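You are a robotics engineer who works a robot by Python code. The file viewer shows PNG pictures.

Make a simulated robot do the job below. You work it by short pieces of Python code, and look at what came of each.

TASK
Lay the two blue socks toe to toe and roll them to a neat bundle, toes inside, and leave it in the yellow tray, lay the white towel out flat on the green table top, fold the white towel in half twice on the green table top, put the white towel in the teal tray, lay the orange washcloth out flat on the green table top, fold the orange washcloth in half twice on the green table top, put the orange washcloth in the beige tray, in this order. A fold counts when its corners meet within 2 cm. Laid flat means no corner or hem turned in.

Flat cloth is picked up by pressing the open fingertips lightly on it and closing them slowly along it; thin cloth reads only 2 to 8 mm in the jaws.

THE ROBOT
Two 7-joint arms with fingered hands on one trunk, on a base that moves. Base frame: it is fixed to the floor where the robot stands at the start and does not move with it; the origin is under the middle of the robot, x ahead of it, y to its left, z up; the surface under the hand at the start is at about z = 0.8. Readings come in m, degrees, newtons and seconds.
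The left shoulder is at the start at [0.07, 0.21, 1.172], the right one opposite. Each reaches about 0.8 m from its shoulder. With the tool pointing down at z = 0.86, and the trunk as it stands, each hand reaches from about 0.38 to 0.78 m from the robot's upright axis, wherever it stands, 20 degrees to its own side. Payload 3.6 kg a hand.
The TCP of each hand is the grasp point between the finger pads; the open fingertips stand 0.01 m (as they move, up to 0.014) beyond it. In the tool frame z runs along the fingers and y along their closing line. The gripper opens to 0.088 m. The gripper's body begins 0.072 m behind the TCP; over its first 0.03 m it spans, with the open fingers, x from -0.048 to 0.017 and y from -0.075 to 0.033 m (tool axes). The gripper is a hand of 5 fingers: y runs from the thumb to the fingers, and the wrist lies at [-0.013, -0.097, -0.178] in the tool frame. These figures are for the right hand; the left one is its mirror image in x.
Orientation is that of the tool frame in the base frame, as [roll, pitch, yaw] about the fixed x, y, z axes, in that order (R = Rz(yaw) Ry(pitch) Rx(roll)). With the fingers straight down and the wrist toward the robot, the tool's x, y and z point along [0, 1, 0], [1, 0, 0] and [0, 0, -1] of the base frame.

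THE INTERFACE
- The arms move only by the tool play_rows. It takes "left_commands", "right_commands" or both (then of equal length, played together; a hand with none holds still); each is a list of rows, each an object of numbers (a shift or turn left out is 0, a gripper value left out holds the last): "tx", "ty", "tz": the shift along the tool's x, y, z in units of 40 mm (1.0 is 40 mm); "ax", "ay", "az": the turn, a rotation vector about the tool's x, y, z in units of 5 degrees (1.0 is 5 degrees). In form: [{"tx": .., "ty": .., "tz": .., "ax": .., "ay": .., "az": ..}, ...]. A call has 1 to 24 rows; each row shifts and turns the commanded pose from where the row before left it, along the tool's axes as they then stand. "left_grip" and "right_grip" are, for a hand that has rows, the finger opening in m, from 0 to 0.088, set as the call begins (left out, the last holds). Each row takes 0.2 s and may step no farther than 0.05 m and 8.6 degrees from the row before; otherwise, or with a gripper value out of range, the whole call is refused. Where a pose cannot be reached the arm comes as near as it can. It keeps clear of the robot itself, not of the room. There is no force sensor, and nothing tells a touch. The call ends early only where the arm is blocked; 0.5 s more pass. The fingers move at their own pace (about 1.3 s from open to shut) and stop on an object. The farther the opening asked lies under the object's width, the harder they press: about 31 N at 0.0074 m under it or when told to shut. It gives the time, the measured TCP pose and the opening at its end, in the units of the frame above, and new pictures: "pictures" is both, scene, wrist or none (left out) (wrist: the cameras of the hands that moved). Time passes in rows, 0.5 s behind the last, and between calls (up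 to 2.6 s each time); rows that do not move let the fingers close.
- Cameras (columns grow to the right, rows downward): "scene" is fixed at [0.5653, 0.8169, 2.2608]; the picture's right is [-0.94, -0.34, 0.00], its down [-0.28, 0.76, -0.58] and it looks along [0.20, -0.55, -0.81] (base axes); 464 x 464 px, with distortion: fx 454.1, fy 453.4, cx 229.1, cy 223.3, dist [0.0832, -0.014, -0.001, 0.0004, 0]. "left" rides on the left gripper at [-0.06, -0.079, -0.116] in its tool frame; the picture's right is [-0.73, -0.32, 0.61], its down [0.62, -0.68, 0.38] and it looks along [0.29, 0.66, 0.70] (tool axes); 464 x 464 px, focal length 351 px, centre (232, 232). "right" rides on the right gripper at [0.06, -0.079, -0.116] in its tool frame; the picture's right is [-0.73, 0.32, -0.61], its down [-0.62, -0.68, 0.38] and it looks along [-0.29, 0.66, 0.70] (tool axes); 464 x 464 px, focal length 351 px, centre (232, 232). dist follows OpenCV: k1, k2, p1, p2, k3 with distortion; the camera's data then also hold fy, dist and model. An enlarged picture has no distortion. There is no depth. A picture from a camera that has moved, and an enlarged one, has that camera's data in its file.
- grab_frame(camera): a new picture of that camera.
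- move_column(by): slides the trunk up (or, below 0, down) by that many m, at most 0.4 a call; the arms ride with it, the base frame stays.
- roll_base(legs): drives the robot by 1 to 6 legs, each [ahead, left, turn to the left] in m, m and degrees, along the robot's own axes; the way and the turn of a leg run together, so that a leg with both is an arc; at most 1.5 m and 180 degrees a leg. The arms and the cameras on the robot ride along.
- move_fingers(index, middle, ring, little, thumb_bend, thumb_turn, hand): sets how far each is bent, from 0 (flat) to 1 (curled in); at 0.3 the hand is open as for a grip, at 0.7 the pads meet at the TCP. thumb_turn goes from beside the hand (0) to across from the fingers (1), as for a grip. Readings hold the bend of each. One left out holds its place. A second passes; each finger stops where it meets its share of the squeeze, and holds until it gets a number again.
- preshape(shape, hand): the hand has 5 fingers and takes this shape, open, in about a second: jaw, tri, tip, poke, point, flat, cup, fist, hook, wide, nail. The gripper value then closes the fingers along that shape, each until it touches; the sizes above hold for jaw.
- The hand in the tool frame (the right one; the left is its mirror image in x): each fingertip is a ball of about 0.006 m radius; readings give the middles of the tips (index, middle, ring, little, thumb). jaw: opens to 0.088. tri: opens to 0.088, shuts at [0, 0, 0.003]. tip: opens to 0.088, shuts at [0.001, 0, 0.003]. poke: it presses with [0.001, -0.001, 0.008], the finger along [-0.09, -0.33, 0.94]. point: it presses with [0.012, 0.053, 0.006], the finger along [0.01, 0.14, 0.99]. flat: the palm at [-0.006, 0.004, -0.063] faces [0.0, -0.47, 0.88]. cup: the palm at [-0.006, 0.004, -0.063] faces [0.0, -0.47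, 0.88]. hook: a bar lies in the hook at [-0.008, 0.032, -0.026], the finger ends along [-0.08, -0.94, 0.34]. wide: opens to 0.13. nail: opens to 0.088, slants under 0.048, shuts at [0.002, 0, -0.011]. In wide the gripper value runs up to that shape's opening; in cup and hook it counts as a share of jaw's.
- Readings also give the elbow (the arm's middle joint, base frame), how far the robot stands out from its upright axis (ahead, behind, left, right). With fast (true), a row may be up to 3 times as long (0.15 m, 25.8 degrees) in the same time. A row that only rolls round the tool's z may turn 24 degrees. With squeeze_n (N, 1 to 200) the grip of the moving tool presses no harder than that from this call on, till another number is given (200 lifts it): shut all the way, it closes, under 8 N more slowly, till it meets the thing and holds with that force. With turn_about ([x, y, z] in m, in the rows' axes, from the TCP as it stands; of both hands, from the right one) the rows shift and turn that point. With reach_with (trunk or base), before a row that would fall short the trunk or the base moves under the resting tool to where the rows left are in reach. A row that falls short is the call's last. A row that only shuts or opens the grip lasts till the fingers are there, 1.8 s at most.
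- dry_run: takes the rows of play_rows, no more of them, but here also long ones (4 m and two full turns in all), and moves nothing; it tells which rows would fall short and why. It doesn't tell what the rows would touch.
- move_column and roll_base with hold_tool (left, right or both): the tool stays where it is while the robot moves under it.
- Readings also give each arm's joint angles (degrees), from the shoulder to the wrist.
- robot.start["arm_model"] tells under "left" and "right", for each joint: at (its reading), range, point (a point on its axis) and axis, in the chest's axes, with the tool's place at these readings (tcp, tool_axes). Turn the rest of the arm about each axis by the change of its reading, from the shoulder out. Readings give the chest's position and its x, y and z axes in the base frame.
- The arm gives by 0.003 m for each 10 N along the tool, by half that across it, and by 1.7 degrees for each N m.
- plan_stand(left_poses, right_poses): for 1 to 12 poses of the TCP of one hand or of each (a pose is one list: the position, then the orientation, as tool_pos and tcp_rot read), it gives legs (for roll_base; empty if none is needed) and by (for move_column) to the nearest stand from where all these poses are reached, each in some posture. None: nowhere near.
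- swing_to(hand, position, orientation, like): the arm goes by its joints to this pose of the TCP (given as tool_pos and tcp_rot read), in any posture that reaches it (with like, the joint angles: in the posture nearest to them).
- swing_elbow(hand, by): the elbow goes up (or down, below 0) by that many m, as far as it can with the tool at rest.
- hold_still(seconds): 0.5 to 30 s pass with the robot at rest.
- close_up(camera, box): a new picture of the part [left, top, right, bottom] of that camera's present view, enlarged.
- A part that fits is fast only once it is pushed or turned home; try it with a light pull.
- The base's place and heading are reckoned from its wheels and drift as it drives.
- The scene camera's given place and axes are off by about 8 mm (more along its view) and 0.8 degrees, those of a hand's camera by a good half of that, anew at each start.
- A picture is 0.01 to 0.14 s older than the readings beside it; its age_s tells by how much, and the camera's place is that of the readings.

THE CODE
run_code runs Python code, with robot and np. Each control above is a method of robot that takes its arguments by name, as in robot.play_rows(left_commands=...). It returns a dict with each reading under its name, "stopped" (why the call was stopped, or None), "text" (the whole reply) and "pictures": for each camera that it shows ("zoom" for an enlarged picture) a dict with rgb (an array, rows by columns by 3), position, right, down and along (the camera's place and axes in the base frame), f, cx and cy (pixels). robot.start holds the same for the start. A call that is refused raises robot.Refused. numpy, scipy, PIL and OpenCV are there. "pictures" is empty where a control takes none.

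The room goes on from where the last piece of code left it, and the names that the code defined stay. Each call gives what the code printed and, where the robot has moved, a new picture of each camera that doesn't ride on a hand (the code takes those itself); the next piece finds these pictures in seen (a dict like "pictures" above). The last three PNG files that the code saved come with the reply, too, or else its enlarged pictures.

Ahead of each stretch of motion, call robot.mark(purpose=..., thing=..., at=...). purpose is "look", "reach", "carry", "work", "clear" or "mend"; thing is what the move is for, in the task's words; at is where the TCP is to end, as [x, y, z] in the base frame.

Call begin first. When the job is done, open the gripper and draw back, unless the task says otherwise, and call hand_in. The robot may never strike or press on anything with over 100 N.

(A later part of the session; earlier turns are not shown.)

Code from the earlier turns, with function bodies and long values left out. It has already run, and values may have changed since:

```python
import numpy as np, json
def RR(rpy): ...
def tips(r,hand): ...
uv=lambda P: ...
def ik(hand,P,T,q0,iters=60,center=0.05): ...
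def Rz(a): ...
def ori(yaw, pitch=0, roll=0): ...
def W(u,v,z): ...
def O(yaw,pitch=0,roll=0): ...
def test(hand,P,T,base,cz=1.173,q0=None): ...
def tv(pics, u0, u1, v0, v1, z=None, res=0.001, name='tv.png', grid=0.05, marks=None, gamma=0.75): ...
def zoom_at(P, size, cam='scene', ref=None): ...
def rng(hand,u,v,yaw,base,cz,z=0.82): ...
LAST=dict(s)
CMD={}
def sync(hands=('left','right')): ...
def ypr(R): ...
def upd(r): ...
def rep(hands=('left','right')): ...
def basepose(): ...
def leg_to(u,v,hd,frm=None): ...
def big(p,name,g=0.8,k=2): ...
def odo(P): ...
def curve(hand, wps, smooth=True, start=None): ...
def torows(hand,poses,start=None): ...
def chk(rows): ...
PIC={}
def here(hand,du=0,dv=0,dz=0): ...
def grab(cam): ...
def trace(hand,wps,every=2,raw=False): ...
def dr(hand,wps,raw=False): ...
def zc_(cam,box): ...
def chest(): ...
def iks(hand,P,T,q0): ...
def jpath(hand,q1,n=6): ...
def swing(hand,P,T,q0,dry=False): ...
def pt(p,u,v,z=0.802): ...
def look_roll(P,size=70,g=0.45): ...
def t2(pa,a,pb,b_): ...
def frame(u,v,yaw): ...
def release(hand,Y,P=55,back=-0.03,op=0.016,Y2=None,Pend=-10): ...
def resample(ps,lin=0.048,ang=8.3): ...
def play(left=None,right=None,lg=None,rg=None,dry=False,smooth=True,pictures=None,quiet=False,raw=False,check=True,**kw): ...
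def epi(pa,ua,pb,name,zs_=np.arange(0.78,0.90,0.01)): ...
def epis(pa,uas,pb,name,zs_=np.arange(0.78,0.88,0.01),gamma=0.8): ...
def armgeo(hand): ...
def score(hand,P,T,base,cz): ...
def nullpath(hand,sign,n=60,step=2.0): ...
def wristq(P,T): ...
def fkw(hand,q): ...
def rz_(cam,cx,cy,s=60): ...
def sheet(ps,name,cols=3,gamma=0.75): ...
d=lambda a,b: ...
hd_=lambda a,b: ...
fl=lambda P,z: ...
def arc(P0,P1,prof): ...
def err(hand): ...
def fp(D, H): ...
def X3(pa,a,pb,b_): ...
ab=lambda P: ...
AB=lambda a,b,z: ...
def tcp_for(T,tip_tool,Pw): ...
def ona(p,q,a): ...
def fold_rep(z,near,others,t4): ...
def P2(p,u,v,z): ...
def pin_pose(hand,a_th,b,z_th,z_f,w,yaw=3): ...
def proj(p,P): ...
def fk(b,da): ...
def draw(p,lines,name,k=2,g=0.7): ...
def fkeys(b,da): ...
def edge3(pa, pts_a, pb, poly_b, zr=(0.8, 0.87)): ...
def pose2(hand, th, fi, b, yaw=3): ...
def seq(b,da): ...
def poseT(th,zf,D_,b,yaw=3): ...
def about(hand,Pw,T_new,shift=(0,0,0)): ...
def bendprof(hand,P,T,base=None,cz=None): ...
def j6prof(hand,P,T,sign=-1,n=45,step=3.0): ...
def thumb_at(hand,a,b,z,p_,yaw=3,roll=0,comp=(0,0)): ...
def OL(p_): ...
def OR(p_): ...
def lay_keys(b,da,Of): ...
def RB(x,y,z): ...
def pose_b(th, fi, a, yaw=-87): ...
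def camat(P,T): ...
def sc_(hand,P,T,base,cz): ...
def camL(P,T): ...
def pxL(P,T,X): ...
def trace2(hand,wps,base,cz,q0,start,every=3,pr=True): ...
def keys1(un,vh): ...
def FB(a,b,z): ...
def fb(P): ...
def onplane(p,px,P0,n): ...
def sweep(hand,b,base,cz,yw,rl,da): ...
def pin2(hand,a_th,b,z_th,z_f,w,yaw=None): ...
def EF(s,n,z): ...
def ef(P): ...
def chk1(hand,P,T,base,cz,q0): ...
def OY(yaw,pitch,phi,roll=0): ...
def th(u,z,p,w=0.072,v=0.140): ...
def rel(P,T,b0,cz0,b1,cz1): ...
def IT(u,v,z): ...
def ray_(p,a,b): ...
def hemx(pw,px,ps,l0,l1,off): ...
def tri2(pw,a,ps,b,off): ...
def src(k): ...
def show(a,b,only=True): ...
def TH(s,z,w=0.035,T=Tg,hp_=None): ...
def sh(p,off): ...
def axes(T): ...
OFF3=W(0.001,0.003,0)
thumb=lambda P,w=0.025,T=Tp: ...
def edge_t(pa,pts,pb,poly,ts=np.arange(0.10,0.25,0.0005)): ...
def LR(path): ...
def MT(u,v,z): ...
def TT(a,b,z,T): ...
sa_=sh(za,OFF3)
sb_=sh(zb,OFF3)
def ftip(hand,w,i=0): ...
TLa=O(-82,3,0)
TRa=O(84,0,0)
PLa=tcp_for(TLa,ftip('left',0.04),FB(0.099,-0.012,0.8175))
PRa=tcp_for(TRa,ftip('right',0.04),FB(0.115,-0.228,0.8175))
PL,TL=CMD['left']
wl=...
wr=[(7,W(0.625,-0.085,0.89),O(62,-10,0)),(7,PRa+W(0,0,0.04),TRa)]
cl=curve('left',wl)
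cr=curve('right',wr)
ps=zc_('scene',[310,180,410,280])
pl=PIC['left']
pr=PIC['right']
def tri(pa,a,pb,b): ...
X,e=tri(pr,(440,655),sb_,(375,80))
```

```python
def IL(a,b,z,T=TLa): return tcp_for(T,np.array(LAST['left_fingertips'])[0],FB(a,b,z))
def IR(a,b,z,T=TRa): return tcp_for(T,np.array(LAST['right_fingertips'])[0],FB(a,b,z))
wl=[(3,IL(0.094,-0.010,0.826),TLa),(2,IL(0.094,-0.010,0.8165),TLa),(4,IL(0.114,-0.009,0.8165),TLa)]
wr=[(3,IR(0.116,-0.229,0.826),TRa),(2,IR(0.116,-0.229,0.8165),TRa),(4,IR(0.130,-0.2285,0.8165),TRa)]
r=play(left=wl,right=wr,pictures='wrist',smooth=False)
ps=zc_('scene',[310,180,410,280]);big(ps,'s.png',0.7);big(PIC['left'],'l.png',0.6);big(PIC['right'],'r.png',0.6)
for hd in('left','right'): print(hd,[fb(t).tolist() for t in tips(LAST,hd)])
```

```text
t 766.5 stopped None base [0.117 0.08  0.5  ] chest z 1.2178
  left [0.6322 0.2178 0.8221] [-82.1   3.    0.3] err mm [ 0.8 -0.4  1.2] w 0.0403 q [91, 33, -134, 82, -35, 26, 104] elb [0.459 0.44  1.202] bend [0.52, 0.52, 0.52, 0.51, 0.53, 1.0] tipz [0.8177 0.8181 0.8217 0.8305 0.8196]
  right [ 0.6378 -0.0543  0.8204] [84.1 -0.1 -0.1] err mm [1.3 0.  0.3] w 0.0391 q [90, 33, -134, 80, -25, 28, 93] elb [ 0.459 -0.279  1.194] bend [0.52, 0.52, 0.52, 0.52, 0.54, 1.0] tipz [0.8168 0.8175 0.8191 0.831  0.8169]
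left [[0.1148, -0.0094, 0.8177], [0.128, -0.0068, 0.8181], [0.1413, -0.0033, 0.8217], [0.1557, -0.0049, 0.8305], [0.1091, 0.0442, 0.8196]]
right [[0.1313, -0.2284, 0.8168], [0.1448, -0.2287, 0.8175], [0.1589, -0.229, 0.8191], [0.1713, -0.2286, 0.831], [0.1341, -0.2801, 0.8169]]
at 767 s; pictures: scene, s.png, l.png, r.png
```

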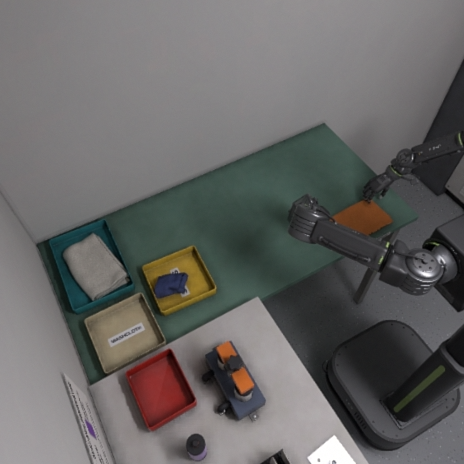

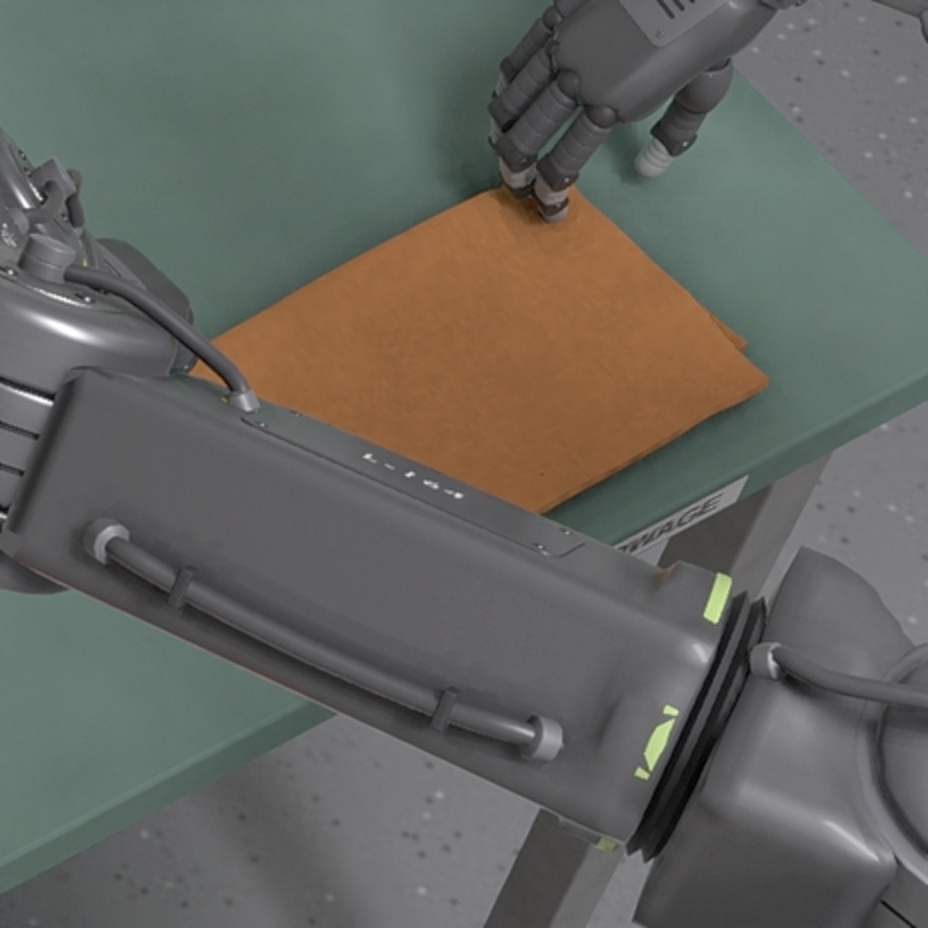

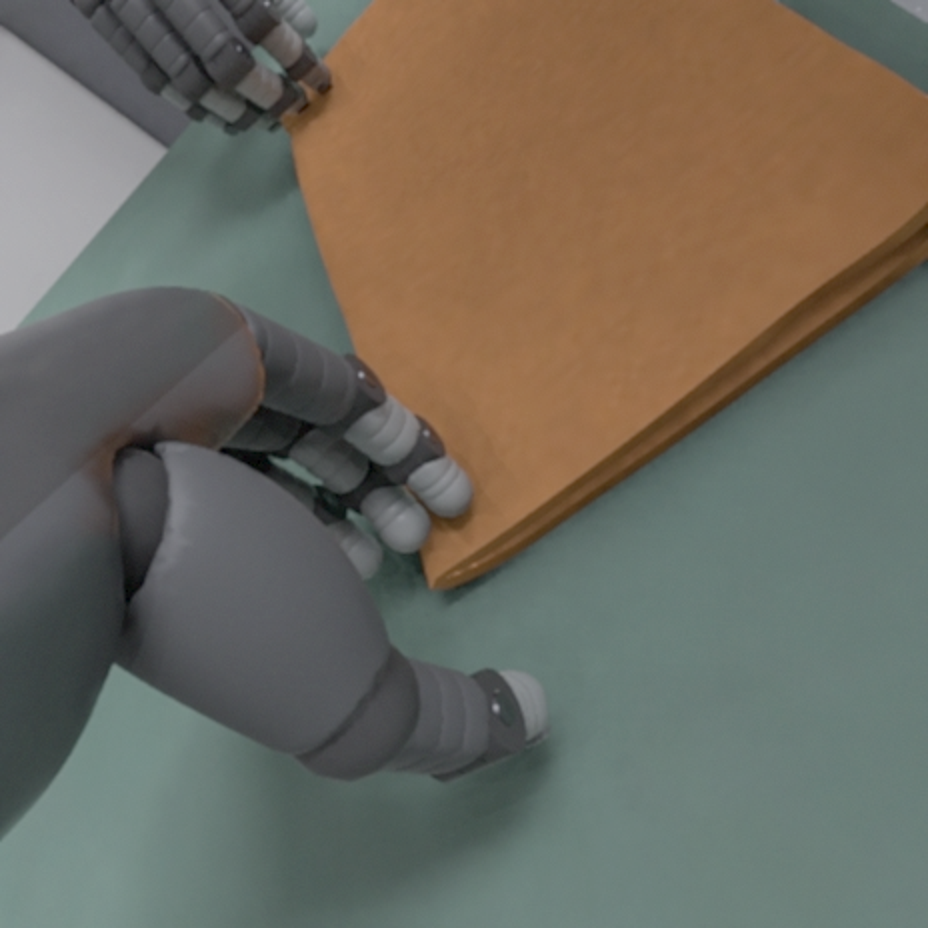

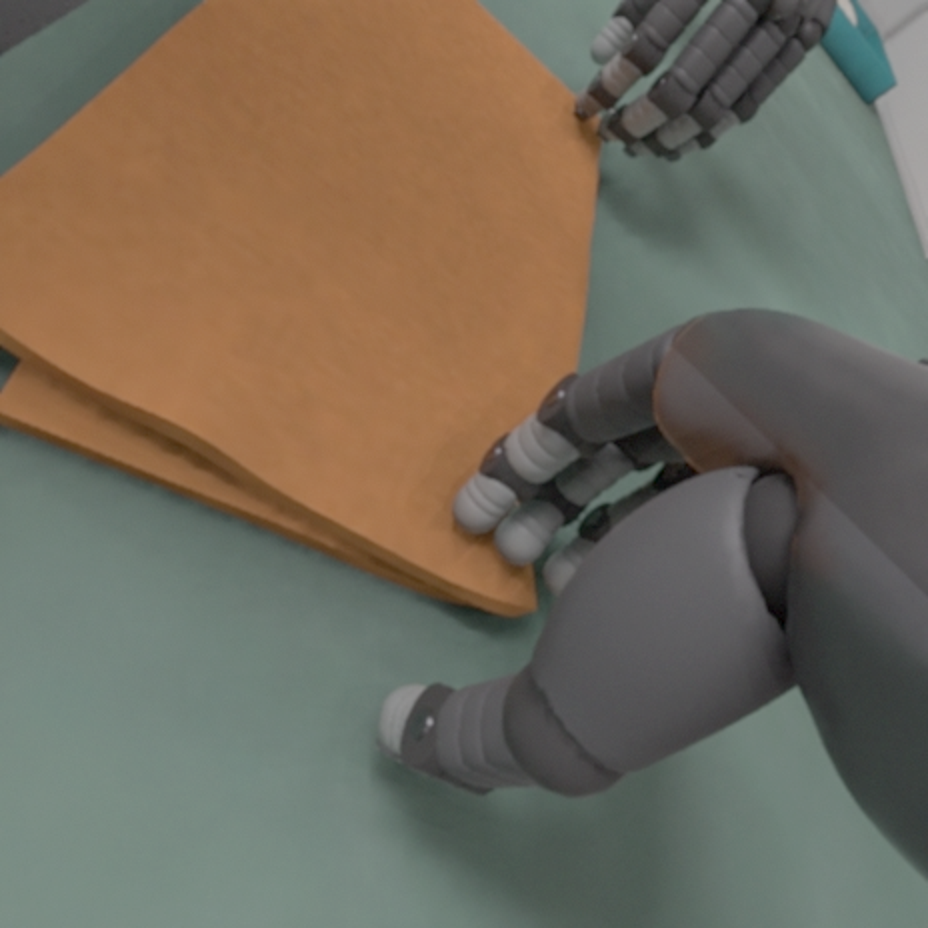

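```python
s0=sh(ps,OFF3);pl=PIC['left'];pr=PIC['right']
zb=zc_('scene',[375,205,400,230]);big(zb,'b.png',0.7);sb_=sh(zb,OFF3)
print('NR',fb(P2(s0,747,345,0.8035)),'topR',fb(P2(s0,770,380,0.806)))
print('NR cam',fb(P2(pr,-8,410,0.8035)),fb(P2(pr,20,361,0.8035)))
print('hem',[fb(P2(s0,*p,0.806)).tolist() for p in[(710,415),(620,468),(545,512)]])
print('loop',[fb(P2(s0,*p,0.812)).tolist() for p in[(495,189),(390,238),(300,290),(200,340)]])
print('loopL',fb(P2(pl,432,585,0.812)),'loopR',fb(P2(pr,535,605,0.812)))
print('hem L cam',[fb(P2(pl,*p,0.808)).tolist() for p in[(780,3),(850,47),(925,95)]])
print('left top',[fb(P2(pl,*p,0.808)).tolist() for p in[(600,465),(780,320),(925,200)]],'bottom',[fb(P2(pl,*p,0.8035)).tolist() for p in[(600,485),(780,355),(925,250)]])
zc=zc_('scene',[325,240,365,270]);big(zc,'c.png',0.7)
zr=zc_('right',[0,120,290,410]);big(zr,'a.png',0.6)
```

```text
NR [ 0.0399 -0.2654  0.8035] topR [ 0.0197 -0.261   0.806 ]
NR cam [ 0.042  -0.265   0.8035] [ 0.0392 -0.2542  0.8035]
hem [[0.0162, -0.2273, 0.806], [0.0108, -0.1774, 0.806], [0.0064, -0.1364, 0.806]]
loop [[0.1518, -0.2137, 0.812], [0.1496, -0.1576, 0.812], [0.1434, -0.1072, 0.812], [0.1399, -0.0545, 0.812]]
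loopL [0.1283 0.0074 0.812 ] loopR [ 0.1557 -0.2367  0.812 ]
hem L cam [[-0.0016, -0.0882, 0.808], [-0.0046, -0.0618, 0.808], [-0.0073, -0.0383, 0.808]]
left top [[0.0811, -0.0011, 0.808], [0.036, -0.0099, 0.808], [0.0047, -0.0166, 0.808]] bottom [[0.0842, 0.0008, 0.8035], [0.0393, -0.0056, 0.8035], [0.0088, -0.0099, 0.8035]]
at 767 s; pictures: b.png, c.png, a.png
```

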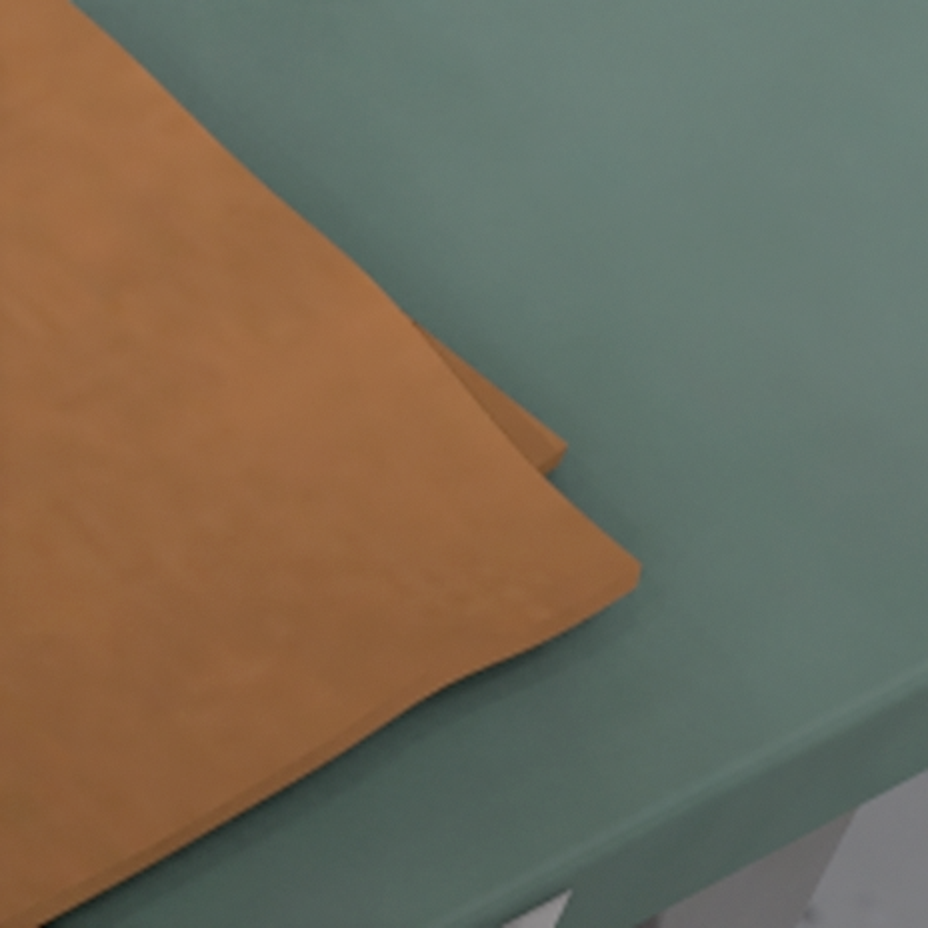

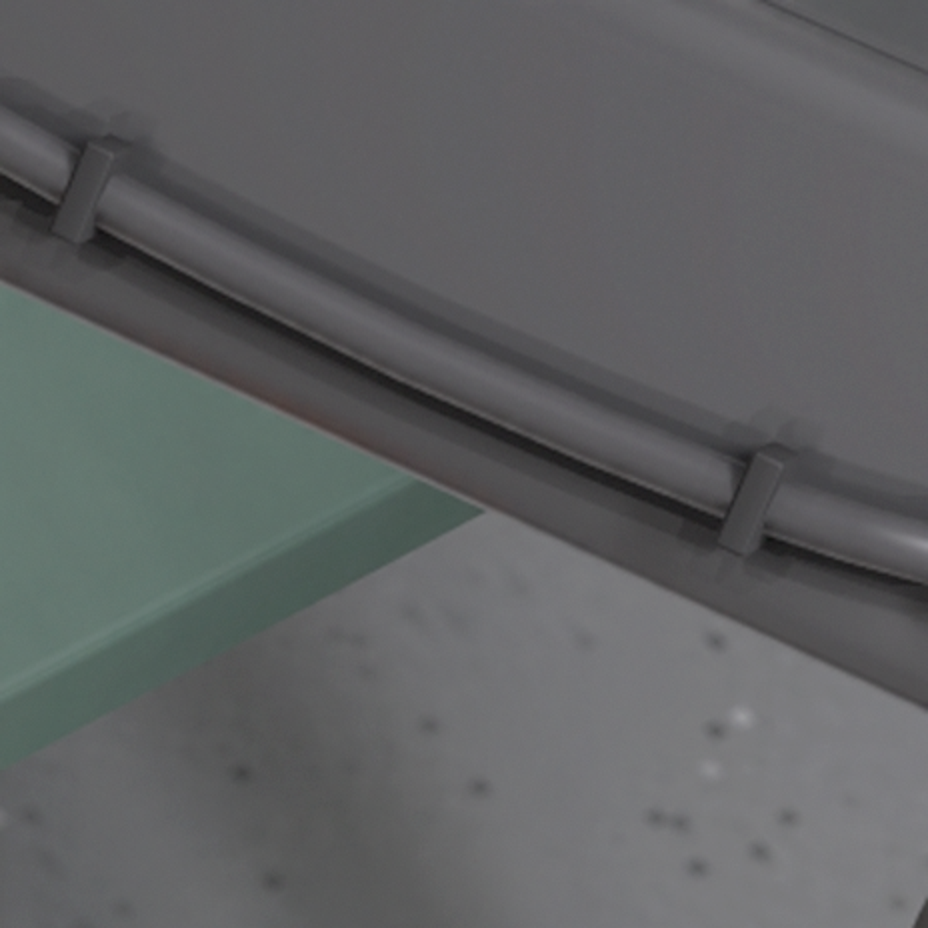

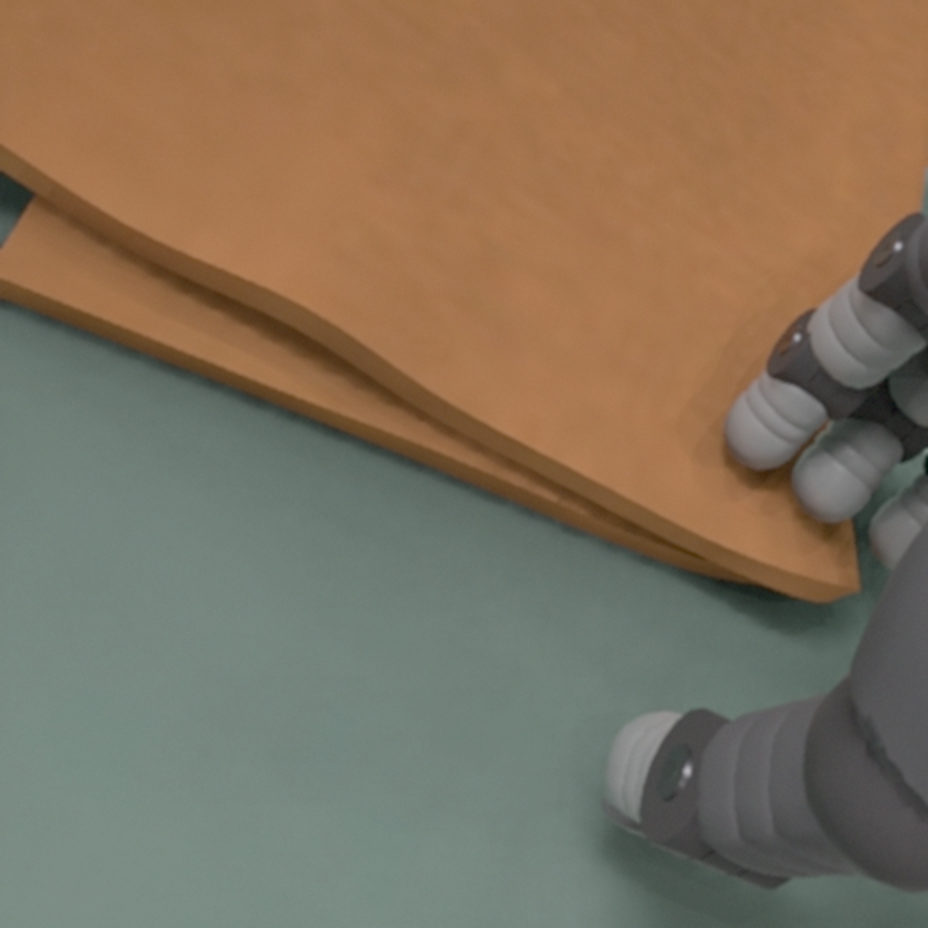

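```python
print('edge scene',[uv(P2(s0,*p,0.798)).tolist() for p in[(925,372),(780,447),(640,522),(300,703),(10,858)]])
print('edge R cam',[uv(P2(pr,*p,0.798)).tolist() for p in[(2,53),(85,2)]],'L cam',[uv(P2(pl,*p,0.798)).tolist() for p in[(890,2),(926,22)]])
print('top hem',[uv(P2(s0,*p,0.8035)).tolist() for p in[(770,380),(710,415),(620,468),(545,512)]],[uv(P2(pl,*p,0.8045)).tolist() for p in[(780,3),(850,47),(925,95)]],[uv(P2(pr,*p,0.8045)).tolist() for p in[(2,178),(100,92),(203,2)]])
Te=O(0,-45,0)
def FI(hand,u,v,z,w=0.08,T=Te): return tcp_for(T,ftip(hand,w),W(u,v,z))
for base in[(0.117,0.08,0.5),(0.08,0.08,0.5)]:
  for cz in(1.218,1.17):
    for hand,v in(('left',0.163),('right',-0.029)):
        print(base,cz,hand,[chk1(hand,FI(hand,u,v,0.809),Te,base,cz,[10,41,-75,112,-71,-68,107])[0] for u in(0.535,0.495)],chk1(hand,FI(hand,0.495,v,0.809),Te,base,cz,[10,41,-75,112,-71,-68,107])[1:])
print(robot.start['arm_model']['left'])
```

```text
edge scene [[0.497, -0.12, 0.798], [0.497, -0.041, 0.798], [0.496, 0.034, 0.798], [0.495, 0.21, 0.798], [0.493, 0.352, 0.798]]
edge R cam [[0.496, 0.018, 0.798], [0.495, 0.051, 0.798]] L cam [[0.493, 0.131, 0.798], [0.493, 0.143, 0.798]]
top hem [[0.524, -0.056, 0.804], [0.522, -0.023, 0.803], [0.519, 0.028, 0.804], [0.517, 0.069, 0.804]] [[0.509, 0.115, 0.804], [0.508, 0.142, 0.804], [0.506, 0.166, 0.804]] [[0.518, -0.017, 0.804], [0.516, 0.02, 0.804], [0.513, 0.076, 0.804]]
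(0.117, 0.08, 0.5) 1.218 left [[-9, 27, -55, 103, -83, -56, 102], [-16, 27, -54, 106, -88, -57, 103]] (0.0, 'elb', [0.12, 0.411, 0.941], 'bend', 999, 0.407)
(0.117, 0.08, 0.5) 1.218 right [[-11, 32, -54, 105, -82, -56, 105], [-17, 32, -53, 108, -88, -57, 106]] (0.0, 'elb', [0.123, -0.273, 0.954], 'bend', 999, 0.399)
(0.117, 0.08, 0.5) 1.17 left [[-12, 28, -53, 114, -77, -56, 91], [-19, 29, -53, 117, -83, -57, 93]] (0.0, 'elb', [0.11, 0.42, 0.899], 'bend', 999, 0.362)
(0.117, 0.08, 0.5) 1.17 right [[-13, 34, -51, 116, -76, -56, 95], [-20, 35, -51, 119, -82, -57, 97]] (0.0, 'elb', [0.115, -0.285, 0.915], 'bend', 999, 0.354)
(0.08, 0.08, 0.5) 1.218 left [[-3, 26, -56, 100, -78, -55, 101], [-10, 27, -55, 103, -83, -56, 102]] (0.0, 'elb', [0.113, 0.409, 0.935], 'bend', 999, 0.416)
(0.08, 0.08, 0.5) 1.218 right [[-4, 32, -55, 102, -77, -55, 104], [-11, 32, -54, 106, -82, -56, 105]] (0.0, 'elb', [0.116, -0.271, 0.948], 'bend', 43, 0.408)
(0.08, 0.08, 0.5) 1.17 left [[-5, 28, -53, 111, -71, -55, 90], [-12, 28, -53, 115, -77, -56, 91]] (0.0, 'elb', [0.104, 0.418, 0.892], 'bend', 999, 0.372)
(0.08, 0.08, 0.5) 1.17 right [[-6, 34, -52, 113, -70, -56, 94], [-13, 34, -51, 117, -76, -57, 95]] (0.0, 'elb', [0.108, -0.282, 0.907], 'bend', 74, 0.364)
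{'at': [124.29, 14.78, -98.05, 74.76, 89.72, -80.83, 60.21], 'range': [[-66.0, 170.0], [-23.0, 147.0], [-147.0, 147.0], [2.0, 144.0], [-164.0, 164.0], [-81.0, 81.0], [-172.0, 172.0]], 'point': [[0.0677, 0.144, 0.0001], [0.0677, 0.212, 0.0], [0.1411, 0.2355, 0.0502], [0.3208, 0.2626, 0.1683], [0.3864, 0.1973, 0.1993], [0.4829, 0.0277, 0.2332], [0.5161, 0.0276, 0.1894]], 'axis': [[0.0, -1.0, 0.0014], [-0.5649, 0.0012, 0.8251], [-0.7978, -0.2559, -0.5459], [0.5299, 0.1342, -0.8374], [-0.4872, 0.8564, -0.171], [-0.6915, -0.4979, -0.5233], [-0.6041, 0.0015, 0.7969]], 'slides': [False, False, False, False, False, False, False], 'tcp': [0.5803, 0.0148, 0.0557], 'tool_axes': [[-0.0001, 1.0, -0.0019], [1.0, 0.0001, 0.0029], [0.0029, -0.0019, -1.0]]}
at 767 s; pictures: none, as the robot has not moved
```

```python
TeL=O(-2,-45,0);TeR=O(0,-45,0)
HL=FI('left',0.524,0.161,0.828,T=TeL);HR=FI('right',0.538,-0.028,0.828,T=TeR)
wl=[(2,here('left',0,0,0.03),TLa),(6,W(0.585,0.21,0.895),O(-48,-18,0)),(6,W(0.505,0.175,0.865),O(-10,-41,0)),(4,HL,TeL)]
wr=[(2,here('right',0,0,0.03),TRa),(6,W(0.59,-0.06,0.895),O(48,-20,0)),(6,W(0.51,-0.04,0.865),O(9,-41,0)),(4,HR,TeR)]
for hand,w in(('left',wl),('right',wr)):
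    print(hand,[uv(P+T@np.array([0,-0.05,0.001])).tolist() for P,T in curve(hand,w)][8:])
trace('left',wl,4);trace('right',wr,4)
play(left=wl+[(2,FI('left',0.524,0.161,0.809,T=TeL),TeL),(3,FI('left',0.495,0.161,0.809,T=TeL),TeL)],right=wr+[(2,FI('right',0.538,-0.028,0.809,T=TeR),TeR),(3,FI('right',0.495,-0.028,0.809,T=TeR),TeR)],dry=True)
```

```text
left [[0.539, 0.237, 0.874], [0.522, 0.227, 0.868], [0.505, 0.215, 0.861], [0.489, 0.202, 0.852], [0.476, 0.191, 0.842], [0.468, 0.181, 0.831], [0.463, 0.177, 0.82], [0.459, 0.174, 0.803], [0.456, 0.171, 0.783], [0.455, 0.168, 0.761]]
right [[0.544, -0.089, 0.873], [0.526, -0.082, 0.867], [0.508, -0.073, 0.86], [0.491, -0.063, 0.851], [0.479, -0.054, 0.842], [0.473, -0.046, 0.831], [0.471, -0.042, 0.82], [0.469, -0.039, 0.803], [0.468, -0.036, 0.783], [0.469, -0.033, 0.761]]
4 [  82.   48. -111.   96.  -72.   27.  139.] 0.0 0.0 elb [0.409 0.505 1.176] wr [0.596 0.323 1.043]
8 [   5.   32.  -16.  118. -127.   58.  158.] 0.0 0.0 elb [0.241 0.449 0.957] wr [0.496 0.328 1.034]
12 [ -28.  -13.    0.  131. -147.   45.  132.] 0.0 0.0 elb [0.078 0.223 0.939] wr [0.365 0.263 0.975]
16 [ -40.  -14.   -9.  121. -122.    6.  105.] 0.0 0.0 elb [0.021 0.213 0.973] wr [0.305 0.202 0.902]
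4 [  81.   50. -111.   95.  -63.   26.  129.] 0.0 0.0 elb [ 0.409 -0.344  1.173] wr [ 0.601 -0.169  1.037]
8 [  91.   59. -131.  117.  -23.  -14.  103.] 0.0 0.0 elb [ 0.372 -0.38   1.204] wr [ 0.498 -0.181  1.029]
12 [ 38.  62. -93. 131. -42. -54.  97.] 0.0 0.0 elb [ 0.297 -0.386  1.083] wr [ 0.366 -0.124  0.973]
16 [ -3.  43. -62. 121. -67. -61.  95.] 0.0 0.0 elb [ 0.196 -0.32   0.977] wr [ 0.315 -0.063  0.902]
23 rows: every row is in reach
at 767 s; pictures: scene
```

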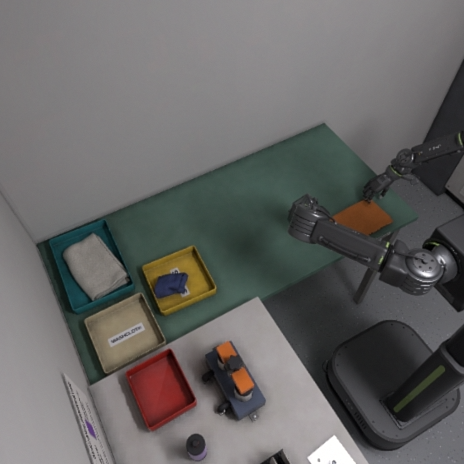

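```python
wl=[(2,here('left',0,0,0.035),TLa),(5,W(0.575,0.205,0.895),O(-62,-14,0)),(5,W(0.52,0.18,0.88),O(-28,-38,0)),(3,W(0.497,0.17,0.85),O(-7,-44,0)),(3,HL,TeL)]
wr=[(2,here('right',0,0,0.035),TRa),(5,W(0.59,-0.065,0.895),O(60,-14,0)),(5,W(0.53,-0.05,0.88),O(26,-37,0)),(3,W(0.508,-0.036,0.85),O(5,-44,0)),(3,HR,TeR)]
for hand,w in(('left',wl),('right',wr)):
    print(hand,[uv(P+T@np.array([0,-0.05,0.001])).tolist() for P,T in curve(hand,w)][11:])
robot.mark(purpose='mend',thing='orange washcloth',at=list(map(float,HL)))
cl=curve('left',wl);cr=curve('right',wr)
r=play(left=cl,right=cr,raw=True,lg=0.08,rg=0.08,pictures='wrist')
ps=zc_('scene',[310,180,410,280]);big(ps,'s.png',0.7);big(PIC['left'],'l.png',0.6);big(PIC['right'],'r.png',0.6)
for hd in('left','right'): print(hd,[uv(t).tolist() for t in tips(LAST,hd)])
```

```text
left [[0.486, 0.198, 0.848], [0.476, 0.19, 0.84], [0.467, 0.181, 0.828], [0.462, 0.174, 0.815], [0.458, 0.172, 0.8], [0.456, 0.17, 0.782], [0.455, 0.168, 0.761]]
right [[0.495, -0.067, 0.849], [0.485, -0.058, 0.84], [0.477, -0.047, 0.828], [0.473, -0.039, 0.815], [0.471, -0.037, 0.8], [0.469, -0.034, 0.782], [0.469, -0.033, 0.761]]
t 770.8 stopped None base [0.117 0.08  0.5  ] chest z 1.2179
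  left [0.49   0.1665 0.7983] [ -2.1 -45.3   0. ] err mm [ 0.6 -0.7  0.8] w 0.0792 q [13, 37, -86, 109, -69, -78, 105] elb [0.248 0.457 0.967] bend [0.33, 0.34, 0.34, 0.37, 0.35, 0.98] tipz [0.8274 0.829  0.8311 0.8377 0.7638]
  right [ 0.5034 -0.0325  0.7963] [ -0.  -45.   -0.3] err mm [ 0.2  0.5 -1.2] w 0.0802 q [14, 40, -84, 110, -68, -78, 107] elb [ 0.255 -0.307  0.975] bend [0.33, 0.33, 0.34, 0.33, 0.34, 0.98] tipz [0.8263 0.8262 0.8288 0.84   0.7623]
left [[0.525, 0.16, 0.827], [0.526, 0.173, 0.829], [0.523, 0.188, 0.831], [0.512, 0.201, 0.838], [0.458, 0.168, 0.764]]
right [[0.538, -0.028, 0.826], [0.539, -0.041, 0.826], [0.535, -0.056, 0.829], [0.525, -0.069, 0.84], [0.471, -0.032, 0.762]]
at 771 s; pictures: scene, s.png, l.png, r.png
```

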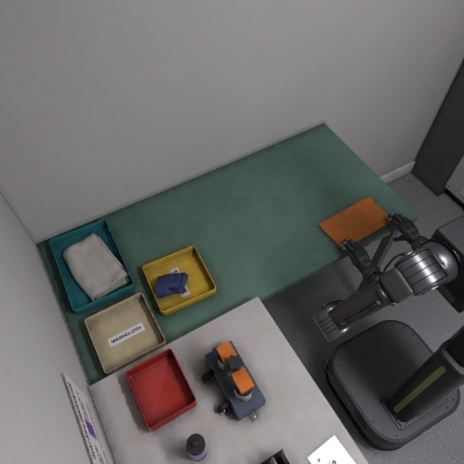

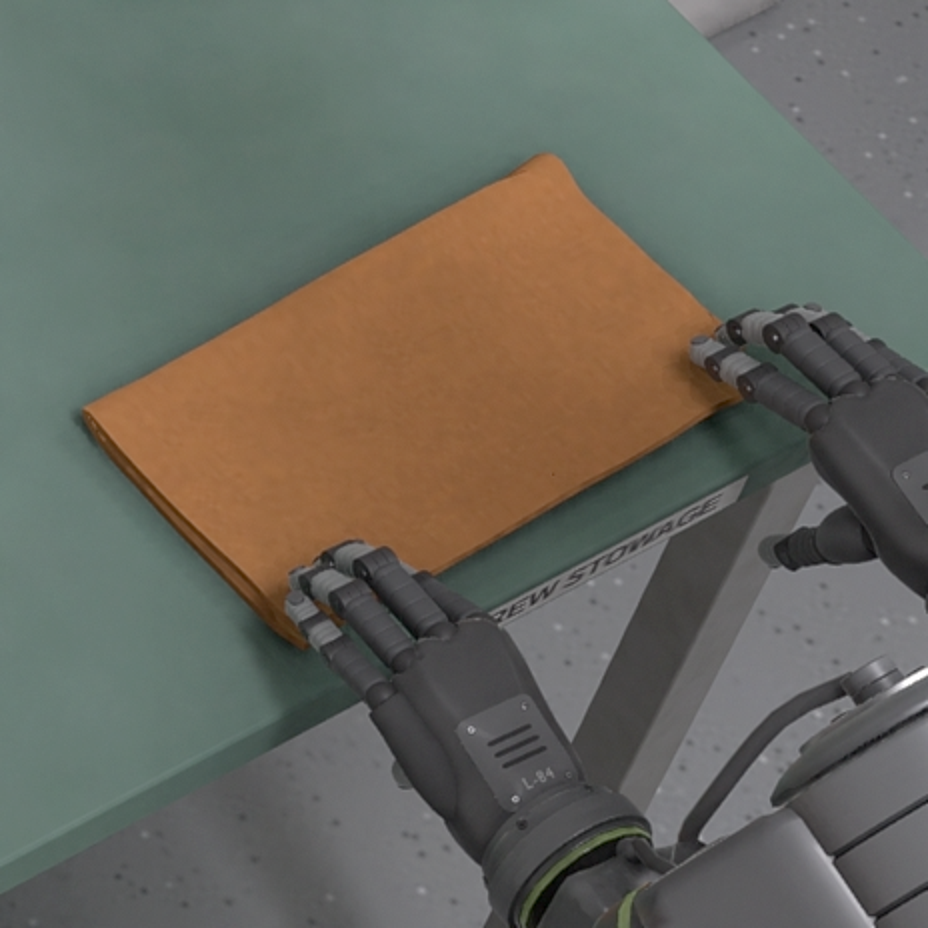

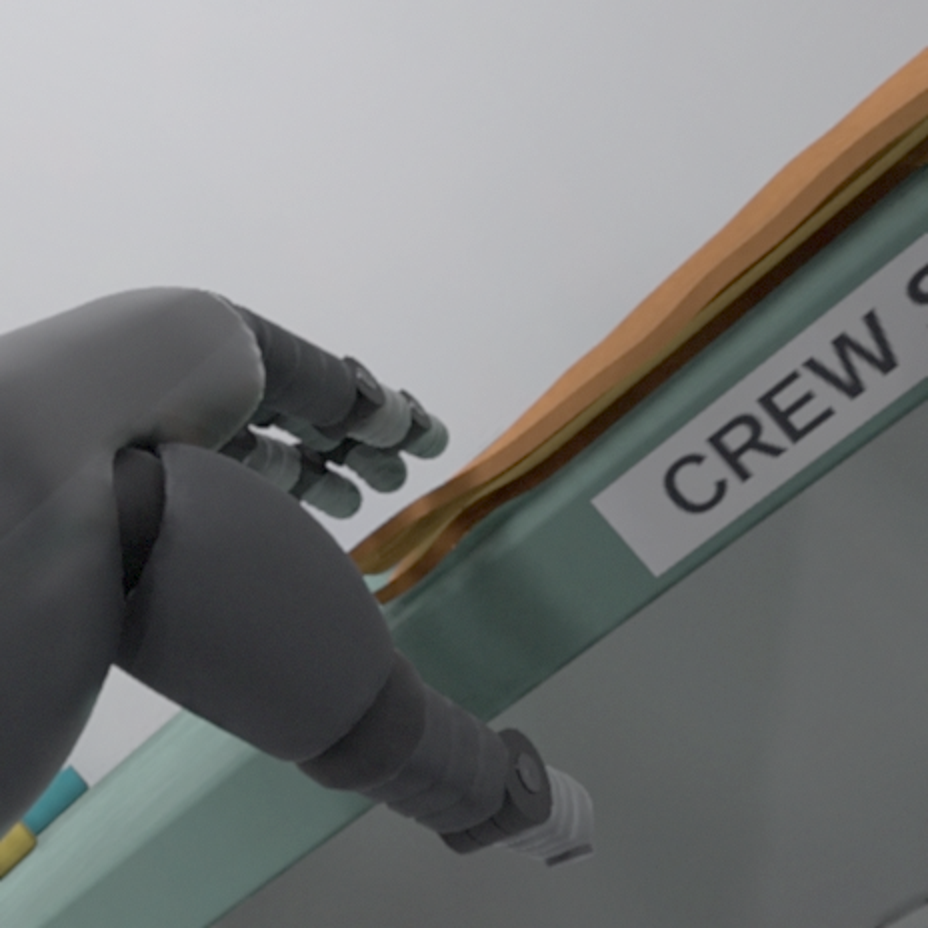

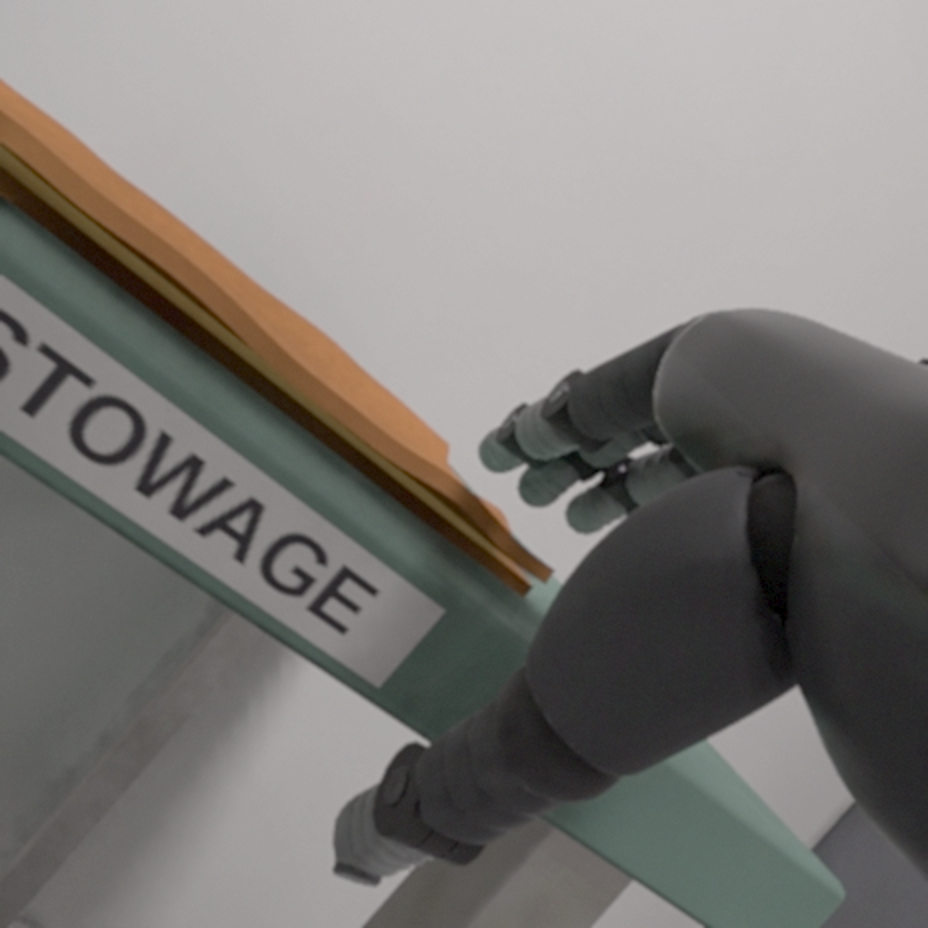

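```python
s0=sh(ps,OFF3);pl=PIC['left'];pr=PIC['right']
za=zc_('scene',[330,232,362,258]);big(za,'a.png',0.7);sa_=sh(za,OFF3)
zl=zc_('left',[165,190,305,330]);big(zl,'b.png',0.6)
zr=zc_('right',[170,195,300,325]);big(zr,'c.png',0.6)
print('NL',uv(P2(s0,305,648,0.8035)),'loopL',uv(P2(s0,83,412,0.81)),'loopR',uv(P2(s0,548,154,0.816)))
print('top hem',[uv(P2(s0,*p,0.809)).tolist() for p in[(740,398),(620,465),(520,520),(437,568)]])
print('loop',[uv(P2(s0,*p,0.812)).tolist() for p in[(495,185),(390,238),(300,290),(200,348)]])
```

```text
NL [0.512 0.195 0.804] loopL [0.648 0.209 0.81 ] loopR [ 0.659 -0.044  0.816]
top hem [[0.52, -0.035, 0.809], [0.518, 0.03, 0.809], [0.517, 0.084, 0.809], [0.515, 0.128, 0.809]]
loop [[0.659, -0.016, 0.812], [0.658, 0.042, 0.812], [0.654, 0.092, 0.812], [0.65, 0.148, 0.812]]
at 771 s; pictures: a.png, b.png, c.png
```

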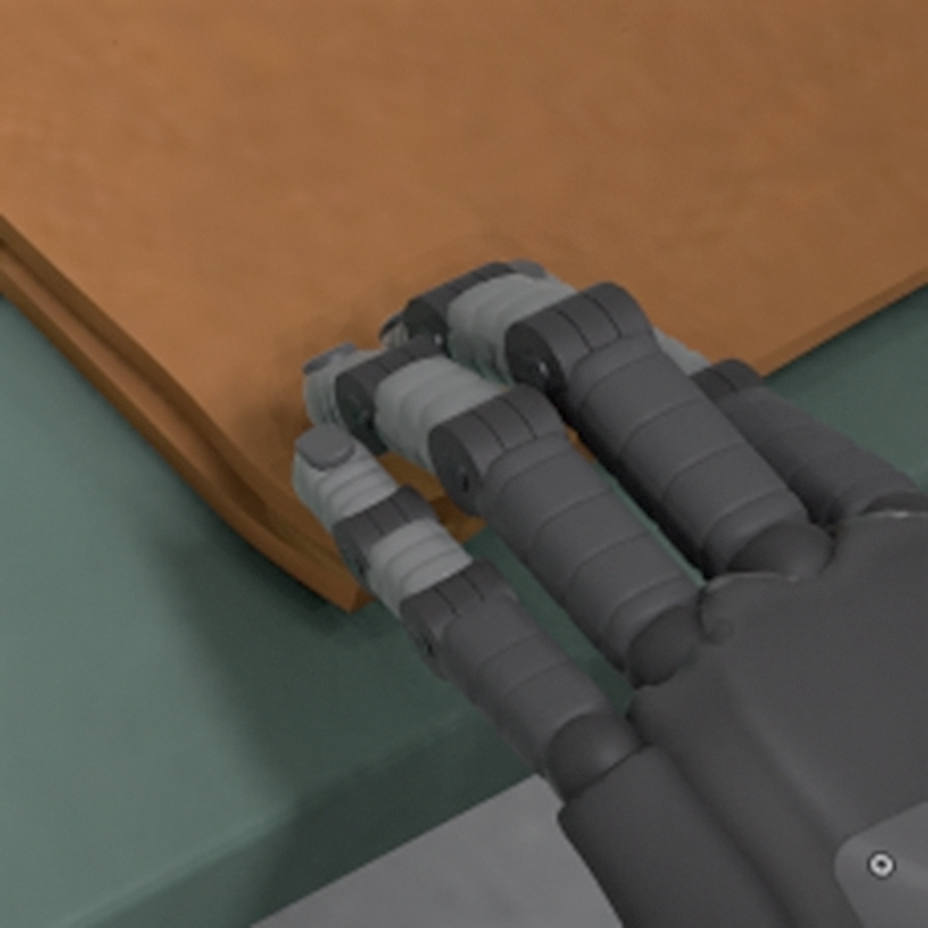

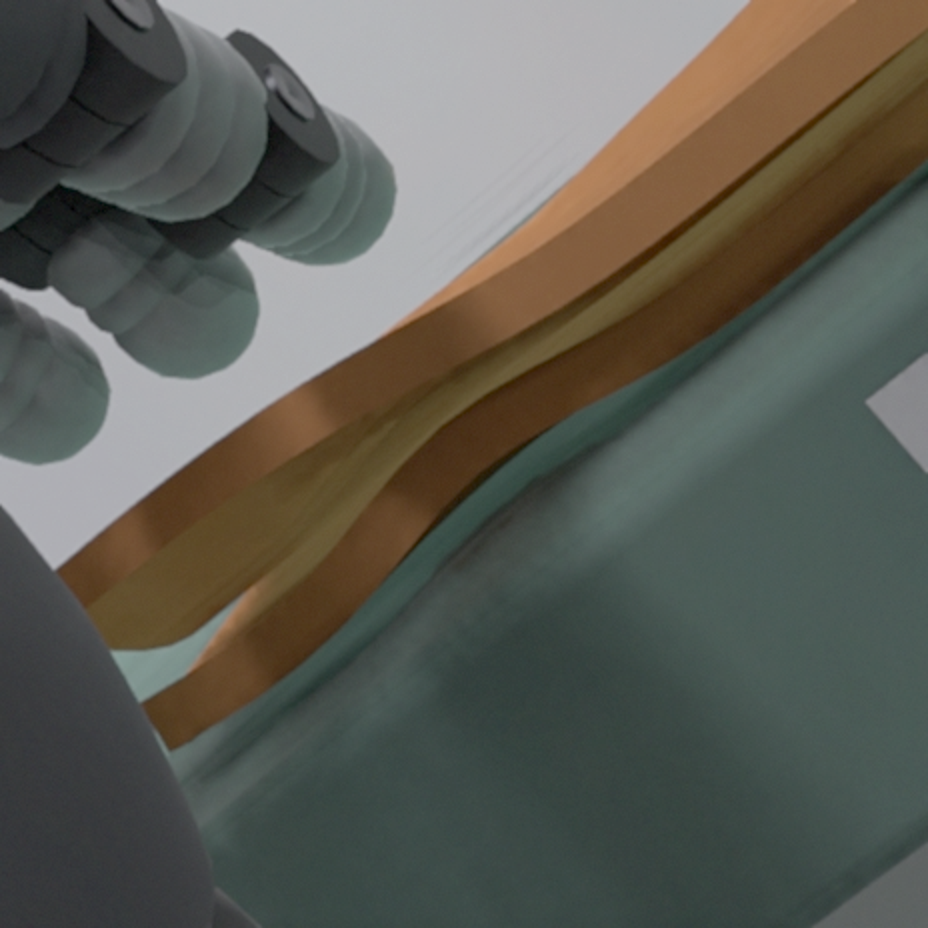

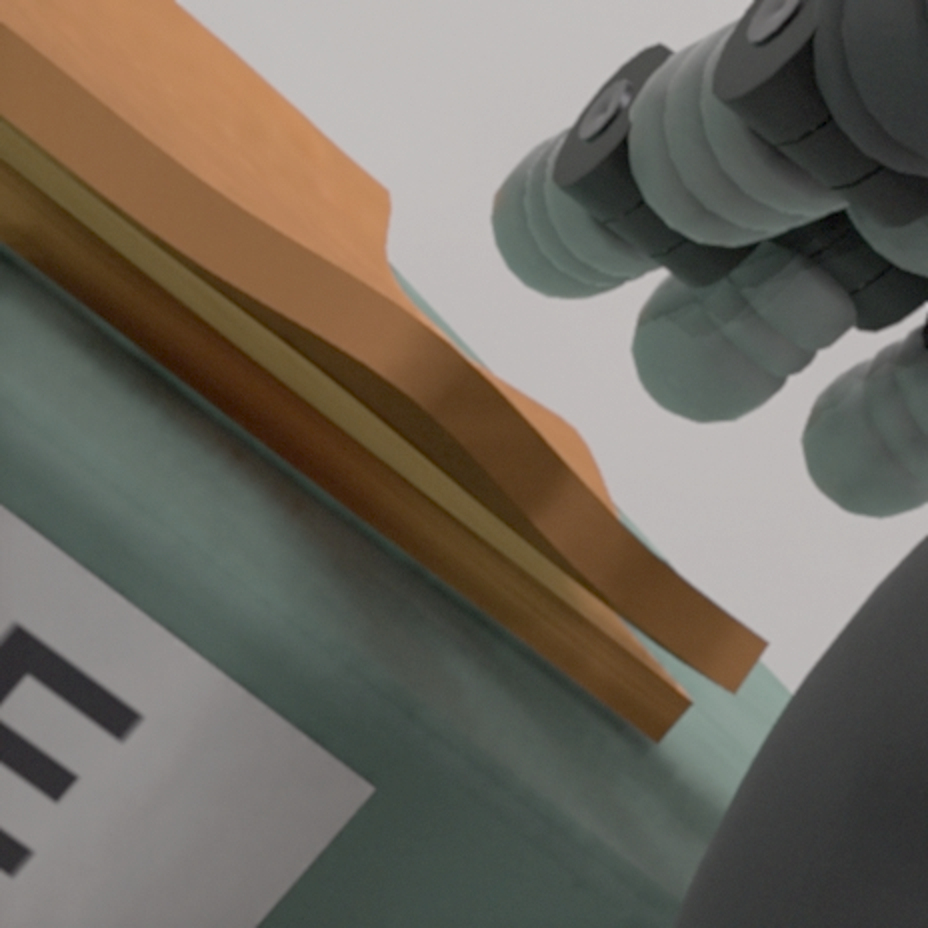

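```python
TLp=O(-92,8,0);TRa=O(86,0,0)
PLp=tcp_for(TLp,ftip('left',0.07),W(0.549,-0.0565,0.809));PRp=tcp_for(TRa,ftip('right',0.04),W(0.636,-0.024,0.8185))
print(uv(PLp),uv(PRp))
wl=[(3,W(0.495,0.168,0.85),O(-7,-44,0)),(4,W(0.52,0.15,0.885),O(-30,-36,0)),(5,W(0.545,0.075,0.895),O(-64,-12,0)),(6,PLp+W(0,0,0.04),TLp)]
wr=[(3,W(0.508,-0.038,0.85),O(5,-44,0)),(4,W(0.55,-0.06,0.885),O(28,-34,0)),(5,W(0.62,-0.07,0.89),O(62,-12,0)),(6,PRp+W(0,0,0.035),TRa)]
trace('left',wl+[(3,PLp,TLp)],3);trace('right',wr+[(3,PRp,TRa)],3)
play(left=wl+[(3,PLp,TLp)],right=wr+[(3,PRp,TRa)],dry=True)
```

```text
[ 0.555 -0.016  0.818] [ 0.639 -0.05   0.822]
3 [ -7.  38. -59. 122. -69. -57.  89.] 0.0 0.0 elb [0.172 0.46  0.959] wr [0.305 0.204 0.911]
6 [  3.  47. -57. 130. -43. -42.  74.] 0.0 0.0 elb [0.213 0.501 0.992] wr [0.349 0.244 0.96 ]
9 [ 31.  51. -71. 128.  -1. -37.  51.] 0.0 0.0 elb [0.305 0.515 1.039] wr [0.418 0.247 1.007]
12 [ 61.  41. -90. 116.  46. -36.  22.] 0.0 0.0 elb [0.407 0.473 1.096] wr [0.499 0.199 1.049]
15 [ 67.  25. -92. 102.  66. -44.   1.] 0.0 0.0 elb [0.455 0.397 1.104] wr [0.539 0.121 1.058]
18 [ 68.  11. -93.  84.  79. -53. -21.] 0.0 0.0 elb [0.472 0.324 1.103] wr [0.57  0.054 1.047]
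21 [ 63.   9. -93.  79.  77. -51. -24.] 0.0 0.0 elb [0.461 0.317 1.077] wr [0.57  0.054 1.007]
3 [ -7.  43. -56. 123. -68. -57.  93.] 0.0 0.0 elb [ 0.179 -0.318  0.976] wr [ 0.317 -0.067  0.911]
6 [  3.  58. -52. 129. -41. -38.  84.] 0.0 0.0 elb [ 0.218 -0.375  1.037] wr [ 0.372 -0.136  0.966]
9 [ 40.  66. -75. 120.   6. -18.  55.] 0.0 0.0 elb [ 0.293 -0.396  1.109] wr [ 0.464 -0.181  1.008]
12 [ 104.   46. -145.  102.   27.    9.   58.] 0.0 0.0 elb [ 0.417 -0.333  1.251] wr [ 0.569 -0.192  1.044]
15 [  96.   43. -132.   92.  -30.   22.  104.] 0.0 0.0 elb [ 0.431 -0.32   1.223] wr [ 0.612 -0.174  1.046]
18 [  80.   41. -109.   82.  -56.   41.  113.] 0.0 0.0 elb [ 0.436 -0.306  1.165] wr [ 0.645 -0.148  1.034]
21 [ 69.  40. -99.  77. -64.  44. 113.] 0.0 0.0 elb [ 0.428 -0.3    1.125] wr [ 0.645 -0.148  0.999]
21 rows: every row is in reach
at 771 s; pictures: scene
```

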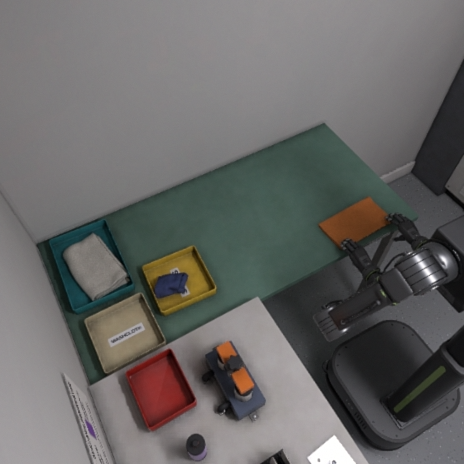

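```python
robot.mark(purpose='mend',thing='orange washcloth',at=list(map(float,PLp)))
cl=curve('left',wl);cr=curve('right',wr)
play(left=cl[:5],right=cr[:5],raw=True,quiet=True)
r=play(left=cl[5:],right=cr[5:],raw=True,lg=0.07,rg=0.04,pictures='wrist')
ps=zc_('scene',[310,180,410,280]);big(ps,'s.png',0.7);big(PIC['left'],'l.png',0.6);big(PIC['right'],'r.png',0.6)
for hd in('left','right'): print(hd,[uv(t).tolist() for t in tips(LAST,hd)])
```

```text
t 775.7 stopped None base [0.117 0.08  0.5  ] chest z 1.2188
  left [ 0.5556 -0.0157  0.8586] [-91.9   8.1   0.1] err mm [0.2 0.6 0.9] w 0.0714 q [86, 7, -117, 86, 97, -35, -18] elb [0.493 0.305 1.183] bend [0.38, 0.38, 0.38, 0.38, 0.37, 0.98] tipz [0.8498 0.8501 0.8534 0.8654 0.8611]
  right [ 0.6389 -0.049   0.8569] [85.9 -0.1 -0.4] err mm [-0.3  1.5  0.4] w 0.0404 q [100, 28, -146, 83, -5, 28, 81] elb [ 0.467 -0.259  1.25 ] bend [0.52, 0.52, 0.52, 0.52, 0.5, 1.0] tipz [0.8536 0.8532 0.8577 0.8675 0.8553]
left [[0.548, -0.055, 0.85], [0.563, -0.056, 0.85], [0.577, -0.057, 0.853], [0.59, -0.06, 0.865], [0.558, 0.026, 0.861]]
right [[0.636, -0.023, 0.854], [0.65, -0.024, 0.853], [0.665, -0.023, 0.858], [0.677, -0.024, 0.868], [0.637, -0.076, 0.855]]
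at 776 s; pictures: scene, s.png, l.png, r.png
```

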